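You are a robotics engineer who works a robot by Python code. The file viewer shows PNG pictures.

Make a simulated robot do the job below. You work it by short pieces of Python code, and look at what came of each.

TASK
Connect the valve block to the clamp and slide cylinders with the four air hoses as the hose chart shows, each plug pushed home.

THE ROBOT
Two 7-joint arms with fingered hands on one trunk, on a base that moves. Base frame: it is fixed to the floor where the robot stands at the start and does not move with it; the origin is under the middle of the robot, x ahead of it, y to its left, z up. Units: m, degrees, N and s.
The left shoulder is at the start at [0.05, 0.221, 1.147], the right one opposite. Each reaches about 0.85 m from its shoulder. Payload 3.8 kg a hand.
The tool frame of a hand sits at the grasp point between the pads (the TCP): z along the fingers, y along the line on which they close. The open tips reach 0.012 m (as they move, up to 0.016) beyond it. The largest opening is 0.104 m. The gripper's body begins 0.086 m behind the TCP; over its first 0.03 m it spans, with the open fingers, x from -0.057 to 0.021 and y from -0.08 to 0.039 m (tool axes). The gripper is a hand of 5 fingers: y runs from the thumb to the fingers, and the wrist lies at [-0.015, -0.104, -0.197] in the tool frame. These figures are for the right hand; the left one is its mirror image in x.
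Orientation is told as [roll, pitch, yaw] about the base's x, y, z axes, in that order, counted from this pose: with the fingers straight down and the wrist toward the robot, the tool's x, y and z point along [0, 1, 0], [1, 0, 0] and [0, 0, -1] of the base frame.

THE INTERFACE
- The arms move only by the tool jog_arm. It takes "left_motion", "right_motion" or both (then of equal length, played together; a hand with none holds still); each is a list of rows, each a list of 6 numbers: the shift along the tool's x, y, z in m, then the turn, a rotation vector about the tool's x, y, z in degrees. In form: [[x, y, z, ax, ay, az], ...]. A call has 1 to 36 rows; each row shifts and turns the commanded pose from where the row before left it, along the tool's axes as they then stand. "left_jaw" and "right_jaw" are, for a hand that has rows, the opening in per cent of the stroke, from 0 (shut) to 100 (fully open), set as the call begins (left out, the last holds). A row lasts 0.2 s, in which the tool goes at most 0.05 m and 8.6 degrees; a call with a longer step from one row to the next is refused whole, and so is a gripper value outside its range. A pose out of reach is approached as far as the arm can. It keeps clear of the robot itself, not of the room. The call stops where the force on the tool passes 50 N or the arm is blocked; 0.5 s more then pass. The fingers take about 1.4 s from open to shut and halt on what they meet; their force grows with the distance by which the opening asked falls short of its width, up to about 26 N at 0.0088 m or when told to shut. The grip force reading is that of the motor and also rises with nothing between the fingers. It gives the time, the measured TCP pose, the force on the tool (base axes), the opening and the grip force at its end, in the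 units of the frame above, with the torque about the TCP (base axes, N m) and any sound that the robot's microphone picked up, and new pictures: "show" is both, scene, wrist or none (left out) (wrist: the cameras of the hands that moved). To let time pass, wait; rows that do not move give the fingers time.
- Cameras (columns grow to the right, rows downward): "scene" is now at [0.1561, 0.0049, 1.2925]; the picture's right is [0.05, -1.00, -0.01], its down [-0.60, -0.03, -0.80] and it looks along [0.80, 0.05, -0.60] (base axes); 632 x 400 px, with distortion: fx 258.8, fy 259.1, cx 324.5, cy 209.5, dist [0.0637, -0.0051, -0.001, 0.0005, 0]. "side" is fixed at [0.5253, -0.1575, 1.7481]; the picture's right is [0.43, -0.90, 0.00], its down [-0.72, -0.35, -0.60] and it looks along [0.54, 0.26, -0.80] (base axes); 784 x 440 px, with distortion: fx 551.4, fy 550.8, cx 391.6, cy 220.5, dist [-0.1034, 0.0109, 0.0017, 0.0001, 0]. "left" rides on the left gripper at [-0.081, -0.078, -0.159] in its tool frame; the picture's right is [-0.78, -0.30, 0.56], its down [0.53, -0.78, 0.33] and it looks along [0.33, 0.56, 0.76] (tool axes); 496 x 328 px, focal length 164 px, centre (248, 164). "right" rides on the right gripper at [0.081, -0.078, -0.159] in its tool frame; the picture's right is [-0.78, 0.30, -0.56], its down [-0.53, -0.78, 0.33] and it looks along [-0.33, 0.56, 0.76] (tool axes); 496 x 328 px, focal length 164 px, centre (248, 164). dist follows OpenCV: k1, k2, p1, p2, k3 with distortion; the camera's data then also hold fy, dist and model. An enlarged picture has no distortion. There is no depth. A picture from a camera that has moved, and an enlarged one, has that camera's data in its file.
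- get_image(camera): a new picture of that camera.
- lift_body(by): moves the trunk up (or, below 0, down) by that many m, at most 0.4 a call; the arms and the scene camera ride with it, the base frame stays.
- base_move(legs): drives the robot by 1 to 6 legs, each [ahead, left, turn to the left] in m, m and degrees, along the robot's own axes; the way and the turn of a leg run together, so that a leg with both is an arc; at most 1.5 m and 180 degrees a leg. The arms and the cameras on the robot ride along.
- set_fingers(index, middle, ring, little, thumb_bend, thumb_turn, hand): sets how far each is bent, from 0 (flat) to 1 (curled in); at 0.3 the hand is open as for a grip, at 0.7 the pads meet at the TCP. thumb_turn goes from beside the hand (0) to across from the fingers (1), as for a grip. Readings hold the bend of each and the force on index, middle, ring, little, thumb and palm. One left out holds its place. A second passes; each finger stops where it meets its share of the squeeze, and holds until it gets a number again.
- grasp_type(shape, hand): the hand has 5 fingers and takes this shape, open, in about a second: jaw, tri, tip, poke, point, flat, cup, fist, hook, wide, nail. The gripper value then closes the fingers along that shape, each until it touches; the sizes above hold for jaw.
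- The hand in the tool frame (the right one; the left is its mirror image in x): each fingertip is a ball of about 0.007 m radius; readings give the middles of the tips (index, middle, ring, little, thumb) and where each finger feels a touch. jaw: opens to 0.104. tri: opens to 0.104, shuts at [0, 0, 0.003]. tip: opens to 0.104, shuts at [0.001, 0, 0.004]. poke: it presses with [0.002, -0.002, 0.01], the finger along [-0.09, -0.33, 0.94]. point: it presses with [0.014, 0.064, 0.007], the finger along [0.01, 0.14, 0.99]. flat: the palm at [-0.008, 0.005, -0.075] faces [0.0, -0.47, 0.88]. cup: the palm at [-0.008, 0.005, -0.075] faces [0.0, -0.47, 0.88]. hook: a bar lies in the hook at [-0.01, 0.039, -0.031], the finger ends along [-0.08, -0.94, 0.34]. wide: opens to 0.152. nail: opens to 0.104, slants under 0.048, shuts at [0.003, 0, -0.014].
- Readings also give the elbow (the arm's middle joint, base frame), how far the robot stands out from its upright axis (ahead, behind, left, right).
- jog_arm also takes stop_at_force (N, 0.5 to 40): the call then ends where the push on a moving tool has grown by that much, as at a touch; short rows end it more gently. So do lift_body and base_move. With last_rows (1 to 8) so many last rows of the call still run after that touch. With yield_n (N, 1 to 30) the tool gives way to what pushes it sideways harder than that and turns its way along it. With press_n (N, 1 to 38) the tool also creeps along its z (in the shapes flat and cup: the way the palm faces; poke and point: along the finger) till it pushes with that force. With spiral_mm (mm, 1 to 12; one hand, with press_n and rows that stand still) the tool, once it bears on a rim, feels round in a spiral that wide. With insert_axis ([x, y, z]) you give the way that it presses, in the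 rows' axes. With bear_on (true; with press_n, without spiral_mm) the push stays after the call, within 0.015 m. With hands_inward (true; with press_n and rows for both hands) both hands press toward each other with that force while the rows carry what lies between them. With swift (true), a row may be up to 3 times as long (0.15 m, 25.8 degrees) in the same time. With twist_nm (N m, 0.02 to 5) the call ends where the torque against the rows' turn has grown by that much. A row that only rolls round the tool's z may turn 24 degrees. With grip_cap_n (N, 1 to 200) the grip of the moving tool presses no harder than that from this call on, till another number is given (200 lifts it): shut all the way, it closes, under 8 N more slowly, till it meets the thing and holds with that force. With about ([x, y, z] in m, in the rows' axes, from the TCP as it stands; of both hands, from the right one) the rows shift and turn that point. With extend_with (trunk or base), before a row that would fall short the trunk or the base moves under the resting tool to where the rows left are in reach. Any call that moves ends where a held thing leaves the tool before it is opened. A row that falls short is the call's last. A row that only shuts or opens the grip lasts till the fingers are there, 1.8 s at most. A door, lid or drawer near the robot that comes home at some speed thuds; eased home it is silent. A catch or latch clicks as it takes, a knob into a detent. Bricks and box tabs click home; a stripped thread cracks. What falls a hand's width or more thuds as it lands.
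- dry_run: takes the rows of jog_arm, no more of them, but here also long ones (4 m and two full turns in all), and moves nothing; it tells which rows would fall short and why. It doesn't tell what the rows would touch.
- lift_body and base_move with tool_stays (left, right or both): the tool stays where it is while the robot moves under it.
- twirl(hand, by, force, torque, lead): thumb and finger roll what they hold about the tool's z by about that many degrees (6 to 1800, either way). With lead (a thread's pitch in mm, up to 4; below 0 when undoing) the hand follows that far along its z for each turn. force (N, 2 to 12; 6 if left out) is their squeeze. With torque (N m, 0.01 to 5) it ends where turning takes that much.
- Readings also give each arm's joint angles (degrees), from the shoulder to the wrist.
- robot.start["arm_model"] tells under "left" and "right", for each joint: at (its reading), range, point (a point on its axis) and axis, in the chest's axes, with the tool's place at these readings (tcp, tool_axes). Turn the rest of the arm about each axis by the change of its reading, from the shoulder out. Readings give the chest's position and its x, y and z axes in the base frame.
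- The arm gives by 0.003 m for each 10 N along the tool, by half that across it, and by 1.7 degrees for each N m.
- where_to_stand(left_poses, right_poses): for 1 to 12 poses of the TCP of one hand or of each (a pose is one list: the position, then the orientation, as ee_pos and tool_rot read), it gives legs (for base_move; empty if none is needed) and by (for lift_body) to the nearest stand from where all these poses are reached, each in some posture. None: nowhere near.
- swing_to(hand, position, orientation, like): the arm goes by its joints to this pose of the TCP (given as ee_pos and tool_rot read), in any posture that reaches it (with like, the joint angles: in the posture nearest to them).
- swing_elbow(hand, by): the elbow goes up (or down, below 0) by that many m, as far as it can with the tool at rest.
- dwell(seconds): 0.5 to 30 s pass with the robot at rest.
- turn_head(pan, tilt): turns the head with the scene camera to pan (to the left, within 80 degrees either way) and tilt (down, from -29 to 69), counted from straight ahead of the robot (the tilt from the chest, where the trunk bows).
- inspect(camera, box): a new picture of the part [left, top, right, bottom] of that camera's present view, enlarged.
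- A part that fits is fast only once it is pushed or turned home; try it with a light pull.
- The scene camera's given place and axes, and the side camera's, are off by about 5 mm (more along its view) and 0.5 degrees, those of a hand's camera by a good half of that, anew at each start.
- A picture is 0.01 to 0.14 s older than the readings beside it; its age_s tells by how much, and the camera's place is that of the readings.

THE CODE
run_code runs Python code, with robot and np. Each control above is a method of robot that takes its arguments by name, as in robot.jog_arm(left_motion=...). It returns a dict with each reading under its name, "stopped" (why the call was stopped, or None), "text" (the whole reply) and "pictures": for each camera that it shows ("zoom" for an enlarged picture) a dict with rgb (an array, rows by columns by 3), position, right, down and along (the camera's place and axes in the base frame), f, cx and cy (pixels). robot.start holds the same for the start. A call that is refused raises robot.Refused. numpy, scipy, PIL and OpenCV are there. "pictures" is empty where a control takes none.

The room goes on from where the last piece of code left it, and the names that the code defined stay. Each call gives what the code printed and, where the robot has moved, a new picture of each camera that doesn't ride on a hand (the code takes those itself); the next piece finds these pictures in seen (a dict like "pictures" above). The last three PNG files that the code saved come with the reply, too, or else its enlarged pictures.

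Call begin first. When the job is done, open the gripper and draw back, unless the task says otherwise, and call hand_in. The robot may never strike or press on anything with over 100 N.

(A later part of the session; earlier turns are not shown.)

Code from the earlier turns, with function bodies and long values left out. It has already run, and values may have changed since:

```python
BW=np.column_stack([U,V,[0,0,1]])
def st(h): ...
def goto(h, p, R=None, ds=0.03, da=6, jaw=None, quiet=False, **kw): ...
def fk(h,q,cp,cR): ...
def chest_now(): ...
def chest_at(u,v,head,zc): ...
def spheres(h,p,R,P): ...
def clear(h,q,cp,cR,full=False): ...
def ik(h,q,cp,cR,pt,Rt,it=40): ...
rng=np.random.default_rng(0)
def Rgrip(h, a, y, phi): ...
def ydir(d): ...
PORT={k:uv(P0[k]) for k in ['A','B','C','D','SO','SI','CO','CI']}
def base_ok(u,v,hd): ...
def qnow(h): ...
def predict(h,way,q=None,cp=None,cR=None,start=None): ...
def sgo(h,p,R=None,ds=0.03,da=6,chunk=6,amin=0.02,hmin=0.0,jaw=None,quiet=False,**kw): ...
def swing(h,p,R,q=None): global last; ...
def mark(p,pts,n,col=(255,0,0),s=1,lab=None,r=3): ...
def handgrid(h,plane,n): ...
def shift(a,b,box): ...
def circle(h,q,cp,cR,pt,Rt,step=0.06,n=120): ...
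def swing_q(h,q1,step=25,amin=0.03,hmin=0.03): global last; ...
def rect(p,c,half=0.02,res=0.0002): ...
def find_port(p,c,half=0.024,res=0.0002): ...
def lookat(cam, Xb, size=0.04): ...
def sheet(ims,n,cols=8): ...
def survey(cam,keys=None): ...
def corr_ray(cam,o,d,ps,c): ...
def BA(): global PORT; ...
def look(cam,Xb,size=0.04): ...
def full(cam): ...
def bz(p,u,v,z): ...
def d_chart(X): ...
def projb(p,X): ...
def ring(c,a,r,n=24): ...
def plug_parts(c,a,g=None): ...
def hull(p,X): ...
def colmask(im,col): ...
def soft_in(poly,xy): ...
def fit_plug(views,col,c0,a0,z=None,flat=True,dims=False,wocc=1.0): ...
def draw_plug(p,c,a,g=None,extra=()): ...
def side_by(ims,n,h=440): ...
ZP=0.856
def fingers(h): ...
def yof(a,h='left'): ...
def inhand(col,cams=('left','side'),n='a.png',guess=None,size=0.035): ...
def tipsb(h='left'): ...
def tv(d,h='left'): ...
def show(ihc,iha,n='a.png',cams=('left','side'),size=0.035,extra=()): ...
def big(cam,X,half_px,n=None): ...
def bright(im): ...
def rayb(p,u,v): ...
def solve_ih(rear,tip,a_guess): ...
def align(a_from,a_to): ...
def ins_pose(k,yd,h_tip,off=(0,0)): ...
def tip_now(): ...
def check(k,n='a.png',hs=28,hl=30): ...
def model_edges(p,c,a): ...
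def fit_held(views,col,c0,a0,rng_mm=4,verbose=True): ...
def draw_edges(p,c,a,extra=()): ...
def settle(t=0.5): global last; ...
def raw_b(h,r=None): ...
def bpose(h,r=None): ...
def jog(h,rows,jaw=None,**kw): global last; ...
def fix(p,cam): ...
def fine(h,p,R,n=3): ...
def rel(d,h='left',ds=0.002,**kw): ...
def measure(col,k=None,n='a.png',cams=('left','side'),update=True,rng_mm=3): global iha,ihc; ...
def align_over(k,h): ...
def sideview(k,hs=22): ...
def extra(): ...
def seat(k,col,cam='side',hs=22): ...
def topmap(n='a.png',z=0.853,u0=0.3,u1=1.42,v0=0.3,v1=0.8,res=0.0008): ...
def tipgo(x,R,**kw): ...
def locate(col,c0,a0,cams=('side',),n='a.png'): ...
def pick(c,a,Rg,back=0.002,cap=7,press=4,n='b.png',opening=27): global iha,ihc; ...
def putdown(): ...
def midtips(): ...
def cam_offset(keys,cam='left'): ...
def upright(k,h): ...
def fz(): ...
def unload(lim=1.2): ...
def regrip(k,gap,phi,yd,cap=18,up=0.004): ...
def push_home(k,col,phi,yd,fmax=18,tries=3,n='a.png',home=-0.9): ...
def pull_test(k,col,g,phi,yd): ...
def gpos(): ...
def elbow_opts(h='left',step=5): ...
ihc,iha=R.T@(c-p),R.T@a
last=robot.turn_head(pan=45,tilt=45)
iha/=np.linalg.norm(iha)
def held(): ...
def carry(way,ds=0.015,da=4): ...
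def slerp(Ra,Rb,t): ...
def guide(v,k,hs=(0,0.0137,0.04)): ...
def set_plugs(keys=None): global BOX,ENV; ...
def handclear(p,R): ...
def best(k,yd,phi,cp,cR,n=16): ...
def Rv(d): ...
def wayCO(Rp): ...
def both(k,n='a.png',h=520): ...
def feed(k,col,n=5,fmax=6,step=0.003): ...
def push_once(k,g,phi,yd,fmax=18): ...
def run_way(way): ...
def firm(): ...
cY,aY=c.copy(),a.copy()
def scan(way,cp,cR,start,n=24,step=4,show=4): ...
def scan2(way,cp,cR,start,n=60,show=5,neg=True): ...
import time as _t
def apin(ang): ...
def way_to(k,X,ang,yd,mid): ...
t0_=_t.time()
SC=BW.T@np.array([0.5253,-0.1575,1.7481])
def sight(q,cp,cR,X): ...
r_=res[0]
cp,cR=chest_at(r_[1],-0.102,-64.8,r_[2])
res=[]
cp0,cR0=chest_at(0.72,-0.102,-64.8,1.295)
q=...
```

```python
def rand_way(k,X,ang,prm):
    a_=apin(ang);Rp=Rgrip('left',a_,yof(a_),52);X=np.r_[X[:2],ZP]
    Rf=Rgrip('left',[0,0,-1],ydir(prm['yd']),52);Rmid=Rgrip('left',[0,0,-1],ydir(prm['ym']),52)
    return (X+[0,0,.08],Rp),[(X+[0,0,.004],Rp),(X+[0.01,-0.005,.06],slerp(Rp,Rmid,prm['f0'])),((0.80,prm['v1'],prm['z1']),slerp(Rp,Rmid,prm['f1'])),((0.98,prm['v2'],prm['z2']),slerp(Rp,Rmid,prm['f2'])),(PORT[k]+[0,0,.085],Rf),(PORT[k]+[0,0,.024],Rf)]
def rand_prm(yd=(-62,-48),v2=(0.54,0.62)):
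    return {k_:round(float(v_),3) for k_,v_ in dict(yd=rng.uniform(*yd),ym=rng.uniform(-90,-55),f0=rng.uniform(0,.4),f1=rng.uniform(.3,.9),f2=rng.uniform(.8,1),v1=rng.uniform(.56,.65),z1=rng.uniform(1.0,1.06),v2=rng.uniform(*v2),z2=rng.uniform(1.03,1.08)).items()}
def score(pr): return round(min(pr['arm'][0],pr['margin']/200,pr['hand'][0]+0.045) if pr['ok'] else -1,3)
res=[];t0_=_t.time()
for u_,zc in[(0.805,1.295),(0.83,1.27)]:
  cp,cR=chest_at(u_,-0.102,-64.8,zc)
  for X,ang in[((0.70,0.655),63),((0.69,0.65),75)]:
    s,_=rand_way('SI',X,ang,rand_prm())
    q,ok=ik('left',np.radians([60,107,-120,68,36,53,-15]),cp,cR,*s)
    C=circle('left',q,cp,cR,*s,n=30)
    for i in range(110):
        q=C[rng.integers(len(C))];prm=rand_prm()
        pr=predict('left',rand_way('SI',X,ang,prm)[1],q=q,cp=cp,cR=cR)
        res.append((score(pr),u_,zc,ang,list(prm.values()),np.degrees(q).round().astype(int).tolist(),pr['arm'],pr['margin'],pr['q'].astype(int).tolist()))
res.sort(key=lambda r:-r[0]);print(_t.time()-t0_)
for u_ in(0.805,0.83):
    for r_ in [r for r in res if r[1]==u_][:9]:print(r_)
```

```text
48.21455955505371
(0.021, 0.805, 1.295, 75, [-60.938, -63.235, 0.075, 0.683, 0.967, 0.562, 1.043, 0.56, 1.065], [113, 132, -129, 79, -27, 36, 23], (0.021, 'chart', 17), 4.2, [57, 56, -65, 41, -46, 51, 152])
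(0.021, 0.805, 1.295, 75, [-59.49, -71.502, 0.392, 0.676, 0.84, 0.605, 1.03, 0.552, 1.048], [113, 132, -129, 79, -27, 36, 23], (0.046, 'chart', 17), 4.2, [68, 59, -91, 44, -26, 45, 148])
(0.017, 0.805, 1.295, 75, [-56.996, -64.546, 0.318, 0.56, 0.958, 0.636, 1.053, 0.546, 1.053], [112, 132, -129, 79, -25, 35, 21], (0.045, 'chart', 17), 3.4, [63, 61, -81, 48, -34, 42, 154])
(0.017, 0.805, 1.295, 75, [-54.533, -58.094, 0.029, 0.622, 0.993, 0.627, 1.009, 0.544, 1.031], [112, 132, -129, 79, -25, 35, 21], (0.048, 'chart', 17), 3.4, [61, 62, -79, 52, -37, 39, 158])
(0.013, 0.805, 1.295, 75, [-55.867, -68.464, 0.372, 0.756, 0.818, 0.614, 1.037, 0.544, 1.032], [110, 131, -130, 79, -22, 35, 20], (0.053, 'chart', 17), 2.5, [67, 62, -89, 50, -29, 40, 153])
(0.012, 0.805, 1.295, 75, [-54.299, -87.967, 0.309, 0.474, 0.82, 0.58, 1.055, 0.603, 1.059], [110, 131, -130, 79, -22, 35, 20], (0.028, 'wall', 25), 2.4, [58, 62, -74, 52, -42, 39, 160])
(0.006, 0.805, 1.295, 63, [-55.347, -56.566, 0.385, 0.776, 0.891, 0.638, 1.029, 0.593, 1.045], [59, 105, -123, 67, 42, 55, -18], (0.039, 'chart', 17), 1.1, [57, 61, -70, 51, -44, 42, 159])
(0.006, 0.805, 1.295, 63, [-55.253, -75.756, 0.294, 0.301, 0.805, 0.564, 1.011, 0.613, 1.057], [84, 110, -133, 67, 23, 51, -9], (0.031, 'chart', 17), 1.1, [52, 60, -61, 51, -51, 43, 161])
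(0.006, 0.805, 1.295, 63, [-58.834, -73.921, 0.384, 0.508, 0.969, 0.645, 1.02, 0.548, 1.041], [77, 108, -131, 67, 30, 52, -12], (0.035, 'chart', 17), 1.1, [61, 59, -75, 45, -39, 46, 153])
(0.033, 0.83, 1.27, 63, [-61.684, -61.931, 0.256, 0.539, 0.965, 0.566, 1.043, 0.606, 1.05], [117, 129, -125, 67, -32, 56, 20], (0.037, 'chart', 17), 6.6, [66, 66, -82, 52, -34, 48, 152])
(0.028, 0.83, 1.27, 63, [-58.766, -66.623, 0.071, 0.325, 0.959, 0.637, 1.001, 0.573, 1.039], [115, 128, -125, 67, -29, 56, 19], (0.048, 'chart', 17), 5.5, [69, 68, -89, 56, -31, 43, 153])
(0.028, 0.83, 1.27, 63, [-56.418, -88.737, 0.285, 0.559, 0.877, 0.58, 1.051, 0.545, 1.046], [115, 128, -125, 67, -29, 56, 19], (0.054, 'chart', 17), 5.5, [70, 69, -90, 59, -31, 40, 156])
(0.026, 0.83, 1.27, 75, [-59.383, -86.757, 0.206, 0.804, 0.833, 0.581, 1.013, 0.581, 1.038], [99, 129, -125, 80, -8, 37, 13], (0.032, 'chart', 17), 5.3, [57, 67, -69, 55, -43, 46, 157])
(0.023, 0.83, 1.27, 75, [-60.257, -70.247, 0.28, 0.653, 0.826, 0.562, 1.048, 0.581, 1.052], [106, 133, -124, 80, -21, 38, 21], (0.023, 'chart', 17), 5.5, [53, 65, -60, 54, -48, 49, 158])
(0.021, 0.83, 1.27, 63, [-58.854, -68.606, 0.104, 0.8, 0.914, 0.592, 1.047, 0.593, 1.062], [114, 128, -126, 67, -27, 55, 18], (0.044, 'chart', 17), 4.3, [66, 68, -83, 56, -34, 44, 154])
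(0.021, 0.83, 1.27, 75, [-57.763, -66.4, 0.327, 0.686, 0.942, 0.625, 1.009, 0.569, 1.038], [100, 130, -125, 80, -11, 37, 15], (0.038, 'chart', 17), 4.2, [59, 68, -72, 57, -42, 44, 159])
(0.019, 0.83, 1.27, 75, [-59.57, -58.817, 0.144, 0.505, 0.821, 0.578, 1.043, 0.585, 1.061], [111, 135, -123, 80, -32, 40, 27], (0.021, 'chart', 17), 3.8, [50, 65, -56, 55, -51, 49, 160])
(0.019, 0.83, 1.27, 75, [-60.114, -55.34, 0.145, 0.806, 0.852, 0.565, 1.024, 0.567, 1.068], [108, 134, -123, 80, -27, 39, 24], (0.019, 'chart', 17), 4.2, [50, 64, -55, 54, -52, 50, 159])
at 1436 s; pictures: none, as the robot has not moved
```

```python
cp,cR=chest_now()
for k,yd,M in(('SI',-55,(0.92,0.59,1.06)),('CI',-52,(0.92,0.50,1.06))):
    Rm=Rgrip('left',[0,0,-1],ydir(yd),52)
    a_=apin(63);Rp=Rgrip('left',a_,yof(a_),52);X=np.array([0.68,0.65,ZP])
    q,ok=ik('left',np.radians([-28,36,62,72,100,-66,-142]),cp,cR,X+[0,0,.08],Rp)
    p1=predict('left',[(X+[0,0,.004],Rp),(X+[0.01,0,.06],slerp(Rp,Rm,.3)),((0.8,0.5*(M[1]+.65),1.02),slerp(Rp,Rm,.8)),(M,Rm)],q=q,cp=cp,cR=cR);print(k,np.degrees(q).round(),p1)
    q1=np.radians(p1['q']);q1,_=ik('left',q1,cp,cR,np.array(M),Rm)
    C=circle('left',q1,cp,cR,np.array(M),Rm,n=70)
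    for q in C[::6]:
        e=fk('left',q,cp,cR)[2][3]
        if e[0]>0.7:continue
        p2=predict('left',[((1.05,M[1]-0.02,1.05),Rm),(PORT[k]+[0,0,.08],Rm),(PORT[k]+[0,0,.024],Rm),(PORT[k]+[0,0,.015],Rgrip('left',[0,0,-1],ydir(yd),66))],q=q)
        print('  ',np.degrees(q).round(),e.round(2),p2['ok'],p2['arm'],p2['margin'],p2['q'])
print('lower trunk')
res=[]
for u_,zc in[(0.80,1.26),(0.80,1.22),(0.84,1.24),(0.77,1.24)]:
  cp,cR=chest_at(u_,-0.102,-64.8,zc);out=[]
  for X,ang in[((0.68,0.65),63),((0.66,0.62),75)]:
    s,_=rand_way('SI',X,ang,rand_prm())
    q,ok=ik('left',np.radians([-30,35,58,72,100,-62,-143]),cp,cR,*s)
    C=circle('left',q,cp,cR,*s,n=12)
    for i in range(35):
        q=C[rng.integers(len(C))];prm=rand_prm()
        pr=predict('left',rand_way('SI',X,ang,prm)[1],q=q,cp=cp,cR=cR)
        out.append((score(pr),u_,zc,ang,list(prm.values()),np.degrees(q).round().astype(int).tolist(),pr['arm'],pr['margin'],pr['q'].astype(int).tolist()))
  out.sort(key=lambda r:-r[0])
  for r_ in out[:4]:print(r_)
```

```text
SI [ -30.   37.   66.   67.  103.  -73. -147.] {'ok': True, 'hand': (0.013, 'table', 0), 'arm': (0.071, 'table', 26), 'margin': 12.1, 'q': array([-20.,  69.,  33.,  70., 114., -69., -15.])}
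   [ 12.  47.  43.  70.  75. -93. -13.] [0.67 0.33 1.11] True (-0.069, 'chart', 17) 23.1 [ 32.  33.   8.  61.  53. -66.  -8.]
   [  2.  54.  38.  70.  88. -85. -12.] [0.64 0.34 1.14] True (-0.05, 'chart', 17) 31.8 [ 31.  41.  -5.  61.  64. -60.  -4.]
   [ -8.  62.  34.  70. 101. -76. -12.] [0.61 0.35 1.17] True (-0.031, 'chart', 17) 40.6 [ 33.  48. -18.  61.  74. -53.  -1.]
   [-20.  69.  33.  70. 114. -69. -15.] [0.59 0.35 1.2 ] True (-0.014, 'chart', 17) 46.0 [ 37.  54. -30.  61.  83. -48.   0.]
   [-34.  75.  37.  70. 126. -63. -19.] [0.59 0.36 1.23] False (0.089, 'plugSO', 26) 1.1 [-65. 123.  23.  74. 163. -14. -20.]
   [-49.  79.  45.  70. 135. -60. -22.] [0.58 0.36 1.25] False (0.089, 'plugSO', 26) 1.1 [-65. 123.  23.  74. 163. -14. -20.]
CI [ -30.   37.   66.   67.  103.  -73. -147.] {'ok': True, 'hand': (0.013, 'table', 0), 'arm': (0.071, 'table', 26), 'margin': 12.1, 'q': array([-39.,  54.,  52., 100., 102., -64.,   2.])}
   [ -1.  32.  52. 100.  72. -95.   0.] [0.65 0.27 1.06] True (-0.05, 'chart', 19) 21.6 [ 14.  24.  11.  87.  41. -66.   7.]
   [-13.  40.  50. 100.  82. -84.   3.] [0.6  0.28 1.08] True (-0.048, 'chart', 19) 32.5 [ 13.  36.   0.  87.  50. -58.  15.]
   [-25.  47.  49. 100.  92. -74.   3.] [0.56 0.29 1.12] True (-0.013, 'chart', 19) 42.1 [ 15.  49. -14.  87.  59. -48.  24.]
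   [-39.  54.  52. 100. 102. -64.   2.] [0.54 0.3  1.16] True (0.013, 'chart', 19) 28.4 [ 23.  60. -33.  86.  66. -39.  32.]
   [-53.  60.  57. 100. 112. -56.  -1.] [0.52 0.31 1.21] False (0.067, 'plugCO', 26) 1.1 [-65. 131.  14.  87.  93.   7.  61.]
lower trunk
(0.01, 0.8, 1.26, 75, [-51.067, -80.523, 0.134, 0.424, 0.899, 0.605, 1.019, 0.585, 1.036], [-33, 24, 74, 88, 94, -67, -130], (0.01, 'chart', 17), 28.0, [35, 57, -25, 62, 98, -49, 0])
(-0.015, 0.8, 1.26, 63, [-57.108, -74.534, 0.126, 0.45, 0.997, 0.636, 1.046, 0.591, 1.062], [-23, 35, 74, 72, 93, -81, -141], (-0.015, 'chart', 17), 18.7, [39, 51, -20, 54, 95, -58, -9])
(-0.015, 0.8, 1.26, 75, [-56.291, -74.157, 0.014, 0.41, 0.91, 0.636, 1.051, 0.606, 1.043], [-27, 23, 77, 88, 88, -72, -130], (-0.015, 'chart', 17), 27.4, [38, 51, -18, 55, 94, -58, -8])
(-0.019, 0.8, 1.26, 75, [-56.279, -55.379, 0.384, 0.751, 0.83, 0.636, 1.049, 0.553, 1.036], [-29, 23, 76, 88, 90, -70, -130], (-0.019, 'chart', 17), 29.5, [37, 49, -14, 55, 90, -60, -8])
(0.021, 0.8, 1.22, 63, [-49.545, -59.9, 0.384, 0.482, 0.915, 0.59, 1.051, 0.541, 1.072], [-24, 36, 78, 76, 93, -84, -136], (0.021, 'chart', 16), 24.9, [34, 62, -22, 71, 96, -50, 9])
(0.015, 0.8, 1.22, 63, [-51.876, -81.576, 0.141, 0.33, 0.882, 0.568, 1.007, 0.557, 1.074], [-21, 35, 79, 76, 91, -85, -136], (0.015, 'chart', 16), 24.2, [36, 62, -23, 68, 98, -52, 5])
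(0.014, 0.8, 1.22, 63, [-48.605, -77.919, 0.007, 0.339, 0.97, 0.56, 1.024, 0.601, 1.037], [-19, 35, 80, 76, 89, -87, -136], (0.014, 'wall', 25), 18.4, [31, 60, -16, 72, 91, -51, 11])
(0.011, 0.8, 1.22, 63, [-53.051, -84.419, 0.018, 0.796, 0.943, 0.602, 1.014, 0.593, 1.068], [-24, 36, 78, 76, 93, -84, -136], (0.011, 'chart', 16), 12.7, [36, 60, -20, 67, 97, -54, 4])
(0.011, 0.84, 1.24, 75, [-49.162, -88.843, 0.195, 0.678, 0.975, 0.61, 1.015, 0.575, 1.072], [-25, 24, 85, 85, 88, -80, -132], (0.011, 'wall', 25), 9.6, [21, 64, -13, 74, 99, -48, 6])
(0.01, 0.84, 1.24, 63, [-48.708, -62.194, 0.144, 0.568, 0.943, 0.649, 1.021, 0.575, 1.062], [-25, 37, 80, 68, 94, -87, -143], (0.01, 'chart', 16), 17.2, [19, 62, -9, 74, 96, -50, 7])
(0.008, 0.84, 1.24, 63, [-51.619, -75.335, 0.332, 0.328, 0.958, 0.617, 1.034, 0.555, 1.057], [-25, 37, 80, 68, 94, -87, -143], (0.008, 'chart', 16), 17.2, [24, 64, -16, 71, 102, -50, 2])
(0.006, 0.84, 1.24, 63, [-50.259, -70.171, 0.288, 0.761, 0.966, 0.575, 1.021, 0.615, 1.07], [-23, 37, 81, 68, 91, -88, -143], (0.006, 'chart', 16), 13.4, [21, 61, -9, 73, 96, -51, 4])
(0.019, 0.77, 1.24, 75, [-48.945, -70.299, 0.238, 0.751, 0.982, 0.637, 1.022, 0.572, 1.064], [-31, 24, 73, 94, 91, -66, -124], (0.019, 'chart', 17), 29.4, [41, 55, -27, 62, 92, -49, 7])
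(0.013, 0.77, 1.24, 63, [-50.858, -68.949, 0.097, 0.416, 0.999, 0.6, 1.011, 0.592, 1.067], [-25, 35, 71, 78, 95, -77, -136], (0.013, 'chart', 17), 25.0, [42, 54, -26, 60, 93, -52, 4])
(0.008, 0.77, 1.24, 63, [-52.641, -72.788, 0.118, 0.441, 0.867, 0.596, 1.027, 0.578, 1.036], [-25, 35, 71, 78, 95, -77, -136], (0.008, 'chart', 17), 25.0, [43, 53, -26, 58, 94, -53, 1])
(0.006, 0.77, 1.24, 63, [-52.224, -69.469, 0.288, 0.533, 0.966, 0.632, 1.012, 0.605, 1.049], [-25, 35, 71, 78, 95, -77, -136], (0.006, 'chart', 17), 25.0, [42, 52, -23, 58, 91, -54, 2])
at 1436 s; pictures: none, as the robot has not moved
```

```python
cp,cR=chest_now()
def rand_way2(k,X,ang,prm):
    a_=apin(ang);Rp=Rgrip('left',a_,yof(a_),52);X=np.r_[X[:2],ZP]
    Rf=Rgrip('left',[0,0,-1],ydir(prm['yd']),52)
    return (X+[0,0,.08],Rp),[(X+[0,0,.004],Rp),(X+[0.02,-0.005,.07],slerp(Rp,Rf,prm['f0'])),((0.76,prm['v1'],prm['z1']),slerp(Rp,Rf,prm['f1'])),((0.98,prm['v2'],prm['z2']),slerp(Rp,Rf,prm['f2'])),(PORT[k]+[0,0,.085],Rf),(PORT[k]+[0,0,.024],Rf),(PORT[k]+[0,0,.015],Rgrip('left',[0,0,-1],ydir(prm['yd']),64))]
RES={}
for k,v2 in(('SI',(0.54,0.62)),('CI',(0.46,0.54))):
  out=[]
  for X,ang in[((0.54,0.62),180),((0.54,0.62),160),((0.56,0.64),140),((0.5,0.55),180)]:
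    s,_=rand_way2(k,X,ang,rand_prm())
    q,ok=ik('left',np.radians([80,121,-110,90,20,-40,50]),cp,cR,*s)
    if not ok: print('no',X,ang);continue
    C=circle('left',q,cp,cR,*s,n=30)
    for i in range(45):
        q=C[rng.integers(len(C))];prm=rand_prm((-60,-50),v2)
        pr=predict('left',rand_way2(k,X,ang,prm)[1],q=q,cp=cp,cR=cR)
        out.append((round(min(pr['arm'][0],pr['margin']/200),3) if pr['ok'] else -1,X,ang,list(prm.values()),np.degrees(q).round().astype(int).tolist(),pr['arm'],pr['margin'],pr['q'].astype(int).tolist()))
  out.sort(key=lambda r:-r[0]);RES[k]=out;print(k,[sum(o[0]>t_ for o in out) for t_ in(0,0.02,0.04)],len(out))
  for r_ in out[:10]:print(r_)
```

```text
SI [117, 55, 30] 180
(0.058, (0.5, 0.55), 180, [-51.173, -86.256, 0.123, 0.823, 0.855, 0.646, 1.043, 0.576, 1.042], [64, 118, -117, 108, 22, -72, 77], (0.058, 'plugSO', 26), 16.3, [76, 65, -100, 63, 126, -26, -3])
(0.057, (0.54, 0.62), 160, [-50.137, -63.943, 0.207, 0.329, 0.953, 0.587, 1.054, 0.606, 1.047], [65, 116, -117, 102, 10, -57, 70], (0.057, 'plugSO', 26), 15.9, [74, 65, -96, 64, 121, -26, 2])
(0.057, (0.54, 0.62), 160, [-54.262, -85.164, 0.028, 0.868, 0.956, 0.601, 1.034, 0.58, 1.066], [65, 116, -117, 102, 10, -57, 70], (0.057, 'chart', 17), 12.8, [78, 63, -103, 60, 134, -28, -12])
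(0.057, (0.5, 0.55), 180, [-50.622, -87.308, 0.038, 0.552, 0.978, 0.589, 1.039, 0.591, 1.037], [48, 115, -108, 108, 26, -69, 83], (0.057, 'plugSO', 26), 17.2, [78, 65, -104, 64, 127, -25, -2])
(0.057, (0.5, 0.55), 180, [-51.008, -89.555, 0.135, 0.868, 0.912, 0.583, 1.016, 0.549, 1.039], [61, 117, -116, 108, 23, -71, 78], (0.057, 'plugSO', 26), 16.5, [78, 65, -104, 63, 128, -25, -3])
(0.057, (0.5, 0.55), 180, [-50.694, -68.997, 0.164, 0.894, 0.91, 0.578, 1.046, 0.584, 1.06], [66, 119, -119, 108, 21, -72, 75], (0.057, 'plugSO', 26), 14.0, [79, 65, -105, 64, 128, -25, -3])
(0.055, (0.54, 0.62), 180, [-50.261, -75.012, 0.213, 0.794, 0.982, 0.637, 1.014, 0.578, 1.061], [21, 106, -80, 94, 37, -64, 80], (0.055, 'chart', 17), 20.3, [69, 65, -89, 64, 116, -28, 3])
(0.055, (0.54, 0.62), 180, [-50.769, -61.4, 0.103, 0.628, 0.961, 0.58, 1.033, 0.551, 1.031], [32, 106, -88, 94, 36, -66, 77], (0.055, 'chart', 17), 22.4, [70, 65, -91, 64, 119, -28, 1])
(0.054, (0.54, 0.62), 180, [-52.889, -63.809, 0.227, 0.871, 0.897, 0.622, 1.025, 0.608, 1.066], [42, 106, -96, 94, 34, -67, 75], (0.054, 'chart', 17), 19.1, [73, 64, -95, 62, 125, -29, -5])
(0.054, (0.5, 0.55), 180, [-51.078, -71.1, 0.093, 0.509, 0.947, 0.579, 1.051, 0.547, 1.052], [42, 114, -104, 108, 27, -68, 85], (0.054, 'chart', 17), 20.1, [70, 65, -90, 63, 119, -28, 1])
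CI [112, 61, 17] 180
(0.045, (0.54, 0.62), 180, [-50.033, -69.165, 0.382, 0.357, 0.816, 0.611, 1.011, 0.495, 1.072], [45, 106, -98, 94, 33, -68, 74], (0.045, 'plugSO', 26), 27.3, [51, 70, -73, 87, 75, -24, 43])
(0.044, (0.54, 0.62), 180, [-50.453, -58.636, 0.35, 0.415, 0.945, 0.594, 1.048, 0.489, 1.075], [64, 107, -111, 94, 30, -70, 70], (0.044, 'plugSO', 26), 24.8, [81, 69, -111, 87, 82, -15, 47])
(0.044, (0.54, 0.62), 180, [-50.59, -55.317, 0.366, 0.5, 0.887, 0.587, 1.035, 0.47, 1.048], [58, 107, -108, 94, 31, -69, 71], (0.044, 'plugSO', 26), 24.1, [68, 70, -95, 86, 80, -19, 44])
(0.044, (0.54, 0.62), 160, [-50.838, -77.126, 0.024, 0.806, 0.809, 0.56, 1.044, 0.46, 1.063], [62, 116, -116, 102, 10, -57, 72], (0.044, 'plugSO', 26), 18.3, [55, 70, -78, 86, 78, -23, 41])
(0.044, (0.54, 0.62), 160, [-50.465, -76.54, 0.166, 0.471, 0.89, 0.585, 1.008, 0.471, 1.051], [52, 114, -109, 102, 11, -56, 77], (0.044, 'plugSO', 26), 23.8, [55, 70, -79, 87, 77, -23, 42])
(0.044, (0.5, 0.55), 180, [-50.903, -87.955, 0.055, 0.568, 0.946, 0.616, 1.044, 0.497, 1.05], [34, 114, -99, 108, 28, -67, 88], (0.044, 'plugSO', 26), 21.9, [65, 70, -91, 86, 80, -20, 42])
(0.044, (0.5, 0.55), 180, [-50.539, -65.199, 0.188, 0.381, 0.988, 0.601, 1.057, 0.509, 1.064], [18, 113, -88, 108, 31, -64, 94], (0.044, 'plugSO', 26), 15.6, [55, 70, -78, 87, 77, -23, 42])
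(0.043, (0.54, 0.62), 180, [-51.668, -65.599, 0.028, 0.607, 0.861, 0.596, 1.032, 0.531, 1.058], [40, 106, -94, 94, 34, -67, 76], (0.043, 'plugSO', 26), 25.9, [66, 70, -92, 86, 83, -20, 39])
(0.043, (0.54, 0.62), 160, [-51.798, -65.865, 0.14, 0.645, 0.955, 0.602, 1.03, 0.532, 1.042], [57, 115, -112, 102, 11, -56, 74], (0.043, 'plugSO', 26), 22.3, [69, 70, -96, 86, 84, -19, 39])
(0.042, (0.54, 0.62), 180, [-51.959, -72.278, 0.312, 0.347, 0.955, 0.588, 1.039, 0.539, 1.058], [29, 106, -86, 94, 36, -65, 78], (0.042, 'plugSO', 26), 23.8, [58, 70, -81, 86, 81, -22, 37])
at 1436 s; pictures: none, as the robot has not moved
```

```python
cp,cR=chest_now();q0=qnow('left')
def sweep(qa,qb):
    P_=[fk('left',qa+(qb-qa)*t,cp,cR) for t in np.linspace(0,1,25)];T=np.array([x[0] for x in P_]);E=np.array([x[2][3] for x in P_])
    cl=[clear('left',qa+(qb-qa)*t,cp,cR,1) for t in np.linspace(0,1,25)]
    return T.min(0).round(2),T.max(0).round(2),min(c_[0] for c_ in cl),min(c_[1] for c_ in cl)
for P in[(0.80,0.50,1.15),(0.88,0.50,1.2),(0.75,0.52,1.2)]:
    Rr=Rgrip('left',[0,0,-1],ydir(-40),70);pr=predict('left',[(P,Rr)]);qa=np.radians(pr['q']);print(P,pr)
    for like in([40,115,-60,100,80,-50,30],[70,115,-90,100,80,-50,30],[100,115,-110,100,80,-50,30]):
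        qb,ok=ik('left',np.radians(like),cp,cR,np.array(P),Rr)
        print('   ',ok,np.degrees(qb).round(),fk('left',qb,cp,cR)[2][3].round(2),sweep(qa,qb))
```

```text
(0.8, 0.5, 1.15) {'ok': True, 'hand': (0.145, 'plugA', 11), 'arm': (0.124, 'chart', 21), 'margin': 17.9, 'q': array([-27.,  41.,  76., 118.,  76., -97.,  11.])}
    True [ 68. 139. -76. 118. 124. -43.   1.] [0.46 0.22 1.38] (array([0.8 , 0.36, 1.15]), array([1.04, 0.5 , 1.22]), (0.102, 'chart', 10), (0.116, 'chart', 19))
    True [ 83. 137. -81. 118. 112. -52.   8.] [0.45 0.22 1.32] (array([0.8 , 0.38, 1.15]), array([1.04, 0.5 , 1.24]), (0.14, 'chart', 10), (0.114, 'chart', 19))
    True [106. 135. -89. 118.  99. -66.  12.] [0.46 0.23 1.24] (array([0.8 , 0.4 , 1.15]), array([1.03, 0.51, 1.27]), (0.152, 'chart', 11), (0.105, 'chart', 17))
(0.88, 0.5, 1.2) {'ok': True, 'hand': (0.145, 'wall', 1), 'arm': (0.12, 'chart', 21), 'margin': 18.3, 'q': array([-18.,  54.,  65., 117.,  74., -97.,  25.])}
    True [ 61. 130. -60. 116. 118. -46.  19.] [0.49 0.26 1.39] (array([0.88, 0.38, 1.2 ]), array([1.04, 0.5 , 1.24]), (0.14, 'chart', 11), (0.127, 'chart', 16))
    True [ 82. 124. -70. 116. 104. -58.  25.] [0.49 0.28 1.32] (array([0.88, 0.4 , 1.2 ]), array([1.04, 0.5 , 1.26]), (0.17, 'chart', 11), (0.12, 'chart', 16))
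    True [108. 121. -84. 117.  94. -70.  27.] [0.5  0.3  1.26] (array([0.88, 0.41, 1.2 ]), array([1.03, 0.5 , 1.29]), (0.175, 'chart', 11), (0.114, 'chart', 17))
(0.75, 0.52, 1.2) {'ok': True, 'hand': (0.144, 'wall', 1), 'arm': (0.128, 'chart', 21), 'margin': 9.4, 'q': array([ -26.,   47.,   86.,  109.,   80., -106.,    7.])}
    True [ 69. 142. -72. 109. 132. -54.  -7.] [0.46 0.21 1.38] (array([0.75, 0.41, 1.2 ]), array([1.  , 0.52, 1.27]), (0.18, 'chart', 10), (0.132, 'chart', 16))
    True [ 83. 139. -74. 109. 120. -62.  -0.] [0.45 0.21 1.33] (array([0.75, 0.42, 1.2 ]), array([1.  , 0.52, 1.3 ]), (0.185, 'wall', 2), (0.127, 'chart', 16))
    True [106. 135. -79. 109. 105. -76.   6.] [0.46 0.23 1.25] (array([0.75, 0.44, 1.2 ]), array([0.98, 0.53, 1.34]), (0.184, 'wall', 2), (0.12, 'chart', 16))
at 1436 s; pictures: none, as the robot has not moved
```

```python
P=(0.90,0.50,1.24);Rr=Rgrip('left',[0,0,-1],ydir(-40),70)
sgo('left',P,Rr);cp,cR=chest_now();qa=qnow('left')
qb,ok=ik('left',np.radians([75,122,-66,116,104,-58,25]),cp,cR,np.array(P),Rr);print(ok,np.degrees(qb).round(),sweep(qa,qb))
try: swing('left',P,Rr,np.degrees(qb))
except robot.Refused as e: print('refused',e)
```

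```text
left t 1441.0 p [0.8989 0.5017 1.24  ] x [-0.72  0.61 -0.34] y [0.65 0.76 0.  ] z [ 0.26 -0.22 -0.94] F [-0.2 -0.2  0.3] open 0.0226 g 0.0 elb [0.59  0.34  1.178] q [-14.2, 61.6, 62.4, 113.2, 76.8, -97.8, 28.7]
   err 0.002 0.2 [(0.202, 'chart', 11), (0.139, 'chart', 16)]
True [ 77. 120. -59. 113. 106. -62.  28.] (array([0.9 , 0.42, 1.24]), array([1.03, 0.5 , 1.28]), (0.199, 'chart', 11), (0.129, 'chart', 16))
left t 1444.9 p [0.8989 0.5017 1.24  ] x [-0.72  0.6  -0.34] y [0.64 0.77 0.  ] z [ 0.26 -0.22 -0.94] F [-0.7  0.3 -0.6] open 0.0226 g 0.1 elb [0.504 0.295 1.342] q [74.3, 120.6, -57.8, 113.2, 107.3, -60.8, 27.9]
[(0.204, 'wall', 2), (0.221, 'chart', 12)]
at 1445 s; pictures: scene, side
```

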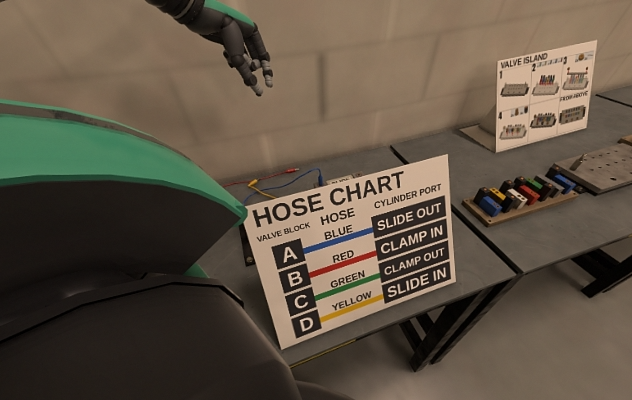

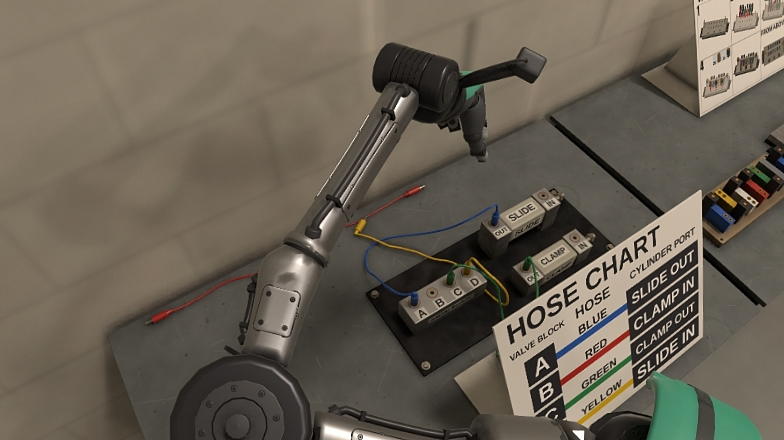

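```python
pre=[((0.80,0.60,1.08),Rv(0)),(cY+[0,-0.004,.07],Rv(31))]
for dend in(90,105,120,135):
    w_=pre+[(cY+[0,0,.004],Rv(31)),((0.75,0.69,0.89),Rv(50)),((0.64,0.65,0.885),Rv(dend-20)),((0.58,0.63,0.865),Rv(dend))]
    print(dend,predict('left',w_))
for p_,R_ in pre: sgo('left',p_,R_,quiet=True)
st('left');c,a=locate('y',cY,aY,('left',))
```

```text
90 {'ok': True, 'hand': (0.018, 'wall', 1), 'arm': (0.064, 'chart', 17), 'margin': 22.2, 'q': array([ 32.,  92., -83.,  63.,  85., -68., 134.])}
105 {'ok': True, 'hand': (0.006, 'wall', 0), 'arm': (0.064, 'chart', 17), 'margin': 22.2, 'q': array([ 32.,  86., -79.,  51.,  91., -76., 137.])}
120 {'ok': True, 'hand': (-0.009, 'wall', 0), 'arm': (0.051, 'wall', 25), 'margin': 22.2, 'q': array([ 32.,  78., -73.,  35.,  94., -85., 139.])}
135 {'ok': False, 'hand': (-0.024, 'wall', 0), 'arm': (0.029, 'wall', 25), 'margin': 8.9, 'q': array([ 37.,  67., -65.,  11.,  88., -93., 139.])}
left t 1453.4 p [0.8342 0.7184 0.9268] x [-0.86 -0.52  0.  ] y [-0.52  0.86  0.  ] z [-0.  0. -1.] F [-0.1 -0.5 -0.1] open 0.0226 g 0.0 elb [0.674 0.391 1.238] q [50.4, 77.1, -68.7, 61.4, 51.4, -66.5, 93.9]
plug [0.8307 0.7208 0.856 ] [0.85   0.5268 0.    ]
at 1454 s; pictures: scene, side, a.png
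```

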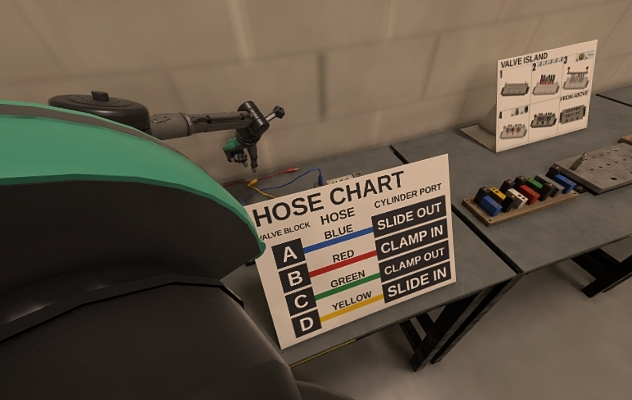

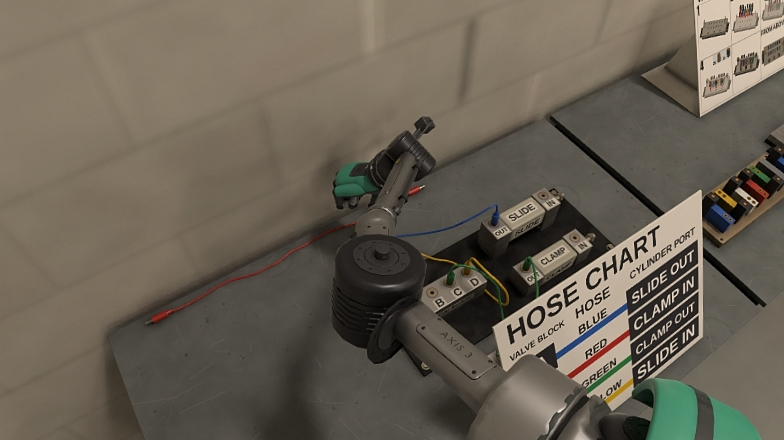

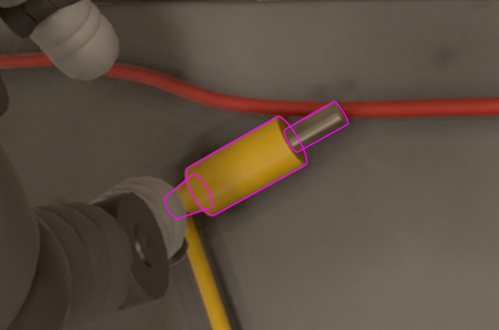

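```python
d0=np.degrees(np.arctan2(a[1],a[0]))
pick(c-0.001*yof(-a),a,Rv(d0),back=0.005,cap=7,opening=20)
```

```text
left open 0.0197 grip 0.0 tips [-0.0003, 0.0165, 0.0042] [0.0003, -0.0181, 0.0032] ff [2.3, 0.0, 0.1, 0.1, 0.6, 0.1] F [-0.3  0.1  2.5]
(array([0.819 , 0.7319, 0.8584]), array([0.8367, 0.7022, 0.8594]))
left open 0.0055 grip 6.6 tips [-0.0008, 0.0096, 0.0035] [-0.0001, -0.012, 0.0027] ff [8.9, 0.0, 0.0, 0.0, 6.8, 0.0] F [-0.3  0.4  3.3]
left open 0.0052 grip 6.8 tips [-0.0008, 0.0096, 0.0035] [-0.0001, -0.012, 0.0027] ff [6.5, 0.1, 0.0, 0.0, 6.0, 0.0] F [-0.2  0.8 -0.6]
in hand [-0.005  -0.0021  0.0058] [-1.     -0.0002  0.    ]
at 1466 s; pictures: scene, side, b.png
```

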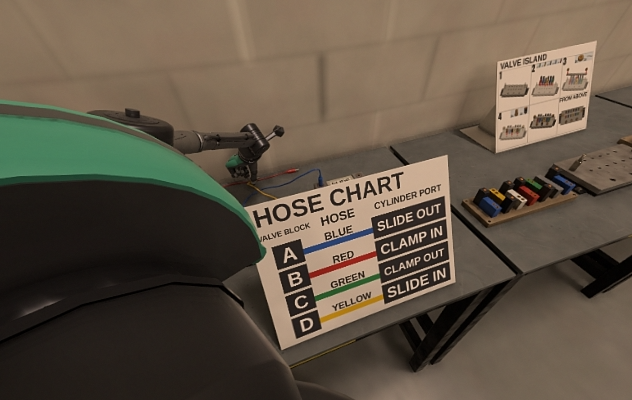

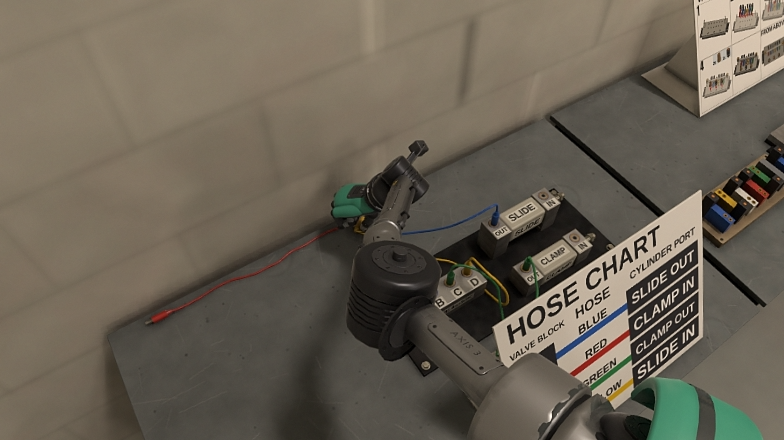

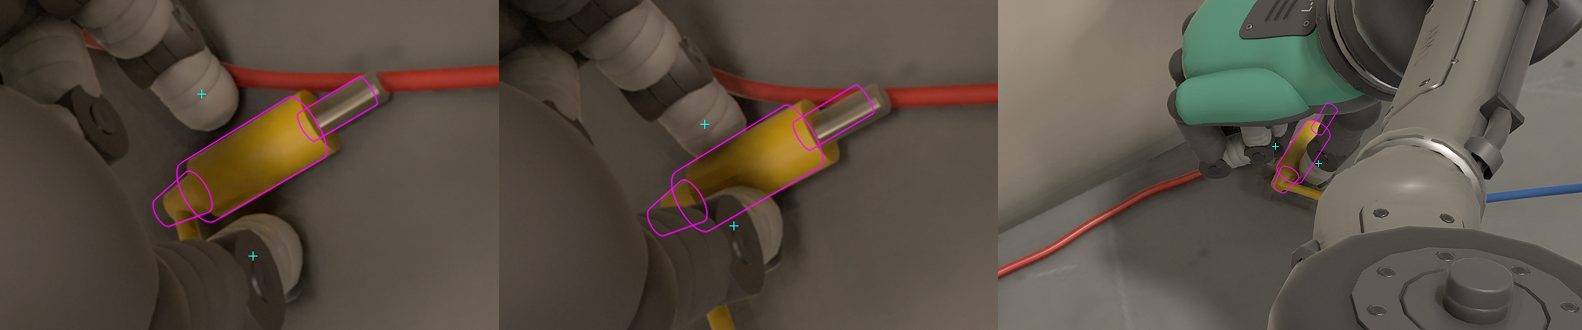

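```python
w_=[((0.76,0.69,0.89),Rv(48)),((0.68,0.65,0.89),Rv(70)),((0.61,0.615,0.872),Rv(100))]
print(predict('left',w_))
carry(w_,ds=0.012,da=4)
p,R=bpose('left');c,a=p+R@ihc,R@iha
putdown();a[2]=0;a/=np.linalg.norm(a)
c,a=locate('y',c,a,('left',),n='b.png');ang=np.degrees(np.arctan2(a[1],a[0]));print(ang)
w_=[(c+[0,0,.1],Rv(100)),(c+[0,0,.1],Rv(10)),(c+[0,0,.08],Rv(ang-180)),(c+[0,0,.004],Rv(ang-180)),((0.55,0.62,0.87),Rv(-10))]
print(predict('left',w_))
```

```text
{'ok': True, 'hand': (0.027, 'wall', 0), 'arm': (0.09, 'wall', 26), 'margin': 29.9, 'q': array([ 35.,  90., -80.,  63.,  86., -77., 142.])}
left open 0.0064 grip 7.0 tips [-0.0013, 0.0118, 0.0053] [-0.0011, -0.012, 0.0034] ff [6.9, 0.1, 0.2, 0.1, 6.4, 0.2] F [-0.9  0.3 -0.2]
left open 0.0063 grip 7.5 tips [0.0002, 0.0111, 0.0038] [-0.0005, -0.0122, 0.003] ff [6.3, 0.0, 0.0, 0.0, 6.0, 0.0] F [ 0.6  0.2 -0.6]
left open 0.0063 grip 6.9 tips [0.0002, 0.0111, 0.0038] [-0.0005, -0.0122, 0.003] ff [6.2, 0.0, 0.1, 0.0, 5.9, 0.0] F [ 0.3 -0.2 -0.1]
left open 0.008 grip 7.4 tips [-0.0008, 0.0099, 0.0047] [-0.0017, -0.0113, 0.003] ff [6.6, 0.0, 0.0, 0.1, 6.7, 0.1] F [ 1.1  0.5 -0.1]
plug [0.6137 0.6228 0.856 ] [-0.2084  0.978   0.    ]
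102.03095246581385
{'ok': True, 'hand': (0.019, 'wall', 0), 'arm': (0.104, 'wall', 25), 'margin': 21.5, 'q': array([  63.,  114., -125.,   80.,   72.,    3.,   52.])}
at 1479 s; pictures: scene, side, b.png
```

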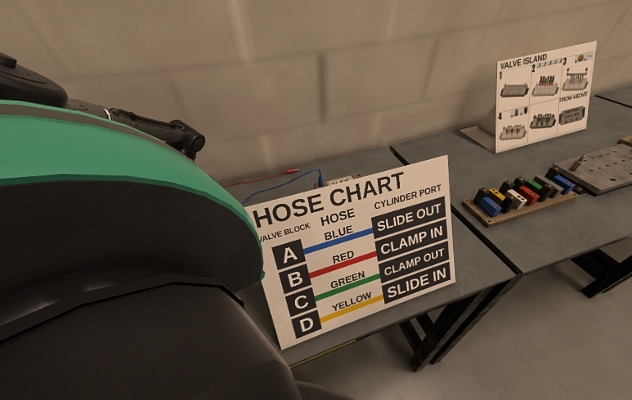

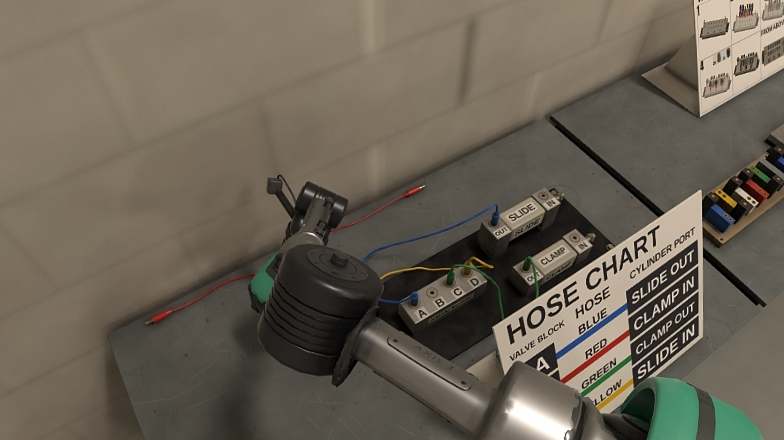

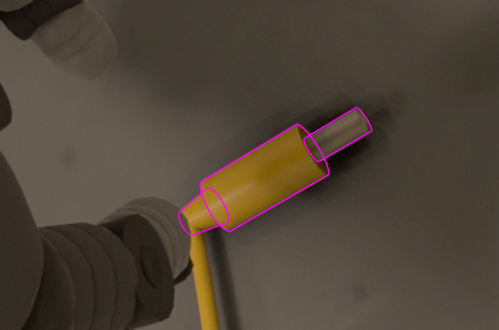

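```python
def trace(way,q=None):
    cp,cR=chest_now();q=qnow('left') if q is None else q
    for w in way:
        pr=predict('left',[w],q=q);q,_=ik('left',np.radians(pr['q']),cp,cR,np.array(w[0],float),w[1]);print('  ',np.round(w[0],2),pr['ok'],pr['q'],pr['margin'],pr['arm'],pr['hand'])
    return q
print('opposite grip');trace([(c+[0,0,.1],Rv(100)),(c+[0,0,.1],Rv(50)),(c+[0,0,.1],Rv(10)),(c+[0,0,.1],Rv(-20)),(c+[0,0,.1],Rv(-50)),(c+[0,0,.08],Rv(ang-180)),(c+[0,0,.004],Rv(ang-180)),((0.59,0.62,0.87),Rv(-50)),((0.57,0.62,0.87),Rv(-30)),((0.55,0.62,0.87),Rv(-10))])
print('same grip');trace([(c+[0,0,.004],Rv(ang)),((0.60,0.58,0.87),Rv(120)),((0.59,0.55,0.87),Rv(140)),((0.58,0.53,0.87),Rv(160))])
```

```text
opposite grip
   [0.61 0.62 0.96] True [ 35.  99. -71.  71.  85. -86. 140.] 29.5 (0.104, 'wall', 25) (0.019, 'wall', 0)
   [0.61 0.62 0.96] True [ 32. 115. -80.  95.  67. -54. 120.] 31.9 (0.114, 'wall', 25) (0.025, 'wall', 0)
   [0.61 0.62 0.96] True [ 31. 122. -90.  99.  48. -21. 104.] 25.1 (0.172, 'wall', 26) (0.115, 'wall', 1)
   [0.61 0.62 0.96] True [ 33. 122. -96.  92.  34.   6.  92.] 24.5 (0.174, 'wall', 26) (0.107, 'wall', 2)
   [0.61 0.62 0.96] True [  35.  116. -100.   77.   23.   33.   79.] 25.8 (0.146, 'wall', 26) (0.096, 'wall', 2)
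   [0.61 0.62 0.94] True [  38.  104. -105.   56.   16.   58.   65.] 32.3 (0.11, 'wall', 26) (0.094, 'wall', 2)
   [0.61 0.62 0.86] True [  36.   88. -121.   41.   37.   62.   56.] 26.4 (0.11, 'wall', 26) (0.036, 'table', 10)
   [0.59 0.62 0.87] True [  39.  102. -117.   64.   44.   38.   63.] 27.0 (0.117, 'wall', 26) (0.037, 'table', 10)
   [0.57 0.62 0.87] True [  43.  107. -118.   73.   56.   23.   63.] 28.9 (0.13, 'table', 26) (0.046, 'table', 10)
   [0.55 0.62 0.87] True [  62.  114. -125.   80.   73.    3.   51.] 21.7 (0.13, 'table', 26) (0.046, 'table', 10)
same grip
   [0.61 0.62 0.86] True [ 32.  85. -76.  56.  86. -78. 141.] 30.2 (0.099, 'wall', 25) (0.016, 'wall', 0)
   [0.6  0.58 0.87] True [ 30.  91. -77.  62.  98. -81. 154.] 17.8 (0.099, 'wall', 25) (0.022, 'wall', 0)
   [0.59 0.55 0.87] True [ 28.  92. -80.  61. 113. -82. 165.] 7.1 (0.091, 'wall', 25) (0.046, 'table', 10)
   [0.58 0.53 0.87] False [-25.  95. -39.  57. 136. -80. 171.] 1.1 (0.084, 'wall', 25) (0.045, 'table', 10)
at 1479 s; pictures: none, as the robot has not moved
```

```python
Rn=Rv(95);th_=np.array(last['left_fingertips'][4])
def thumb_at(X): return np.array(X)-Rn@th_
piv=c-0.012*a
def arcpt(ang_,off=0.0135,rad=0.021):
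    a_=apin(ang_);r_=np.array([a_[1],-a_[0],0]);X=piv+rad*a_+off*r_;X[2]=0.8592;return X
sgo('left',thumb_at(arcpt(ang,0.019)+[0,0,0.03]),Rn,quiet=True)
goto('left',thumb_at(arcpt(ang,0.019)),Rn,ds=0.005,quiet=True,stop_at_force=3);fingers('left')
for t_ in np.arange(ang,171,10): goto('left',thumb_at(arcpt(t_)),Rn,ds=0.003,quiet=True)
fingers('left')
goto('left',thumb_at(arcpt(t_,0.018)+[0,0,0.003]),Rn,ds=0.003,quiet=True);rel([0,0,0.06],ds=0.012)
c,a=locate('y',piv+0.012*apin(160),apin(160),('left',),n='b.png');ang=np.degrees(np.arctan2(a[1],a[0]));print(ang)
```

```text
STOPPED: stopped in row 6 (left hand): the force on the tool changed by as much as was asked; the commanded pose now li
left open 0.0271 grip 0.1 tips [-0.0008, 0.0215, 0.0036] [0.0005, -0.0217, 0.0019] ff [0.2, 0.0, 0.1, 0.0, 0.1, 0.0] F [ 0.1 -0.7  0. ]
left open 0.0281 grip 0.2 tips [0.0001, 0.02, 0.0032] [-0.0003, -0.0224, 0.0031] ff [6.8, 0.0, 0.1, 0.0, 2.4, 0.0] F [2.4 0.4 8.8]
plug [0.6014 0.6162 0.856 ] [-0.8342  0.5515  0.    ]
146.53315613067628
at 1493 s; pictures: scene, side, b.png
```

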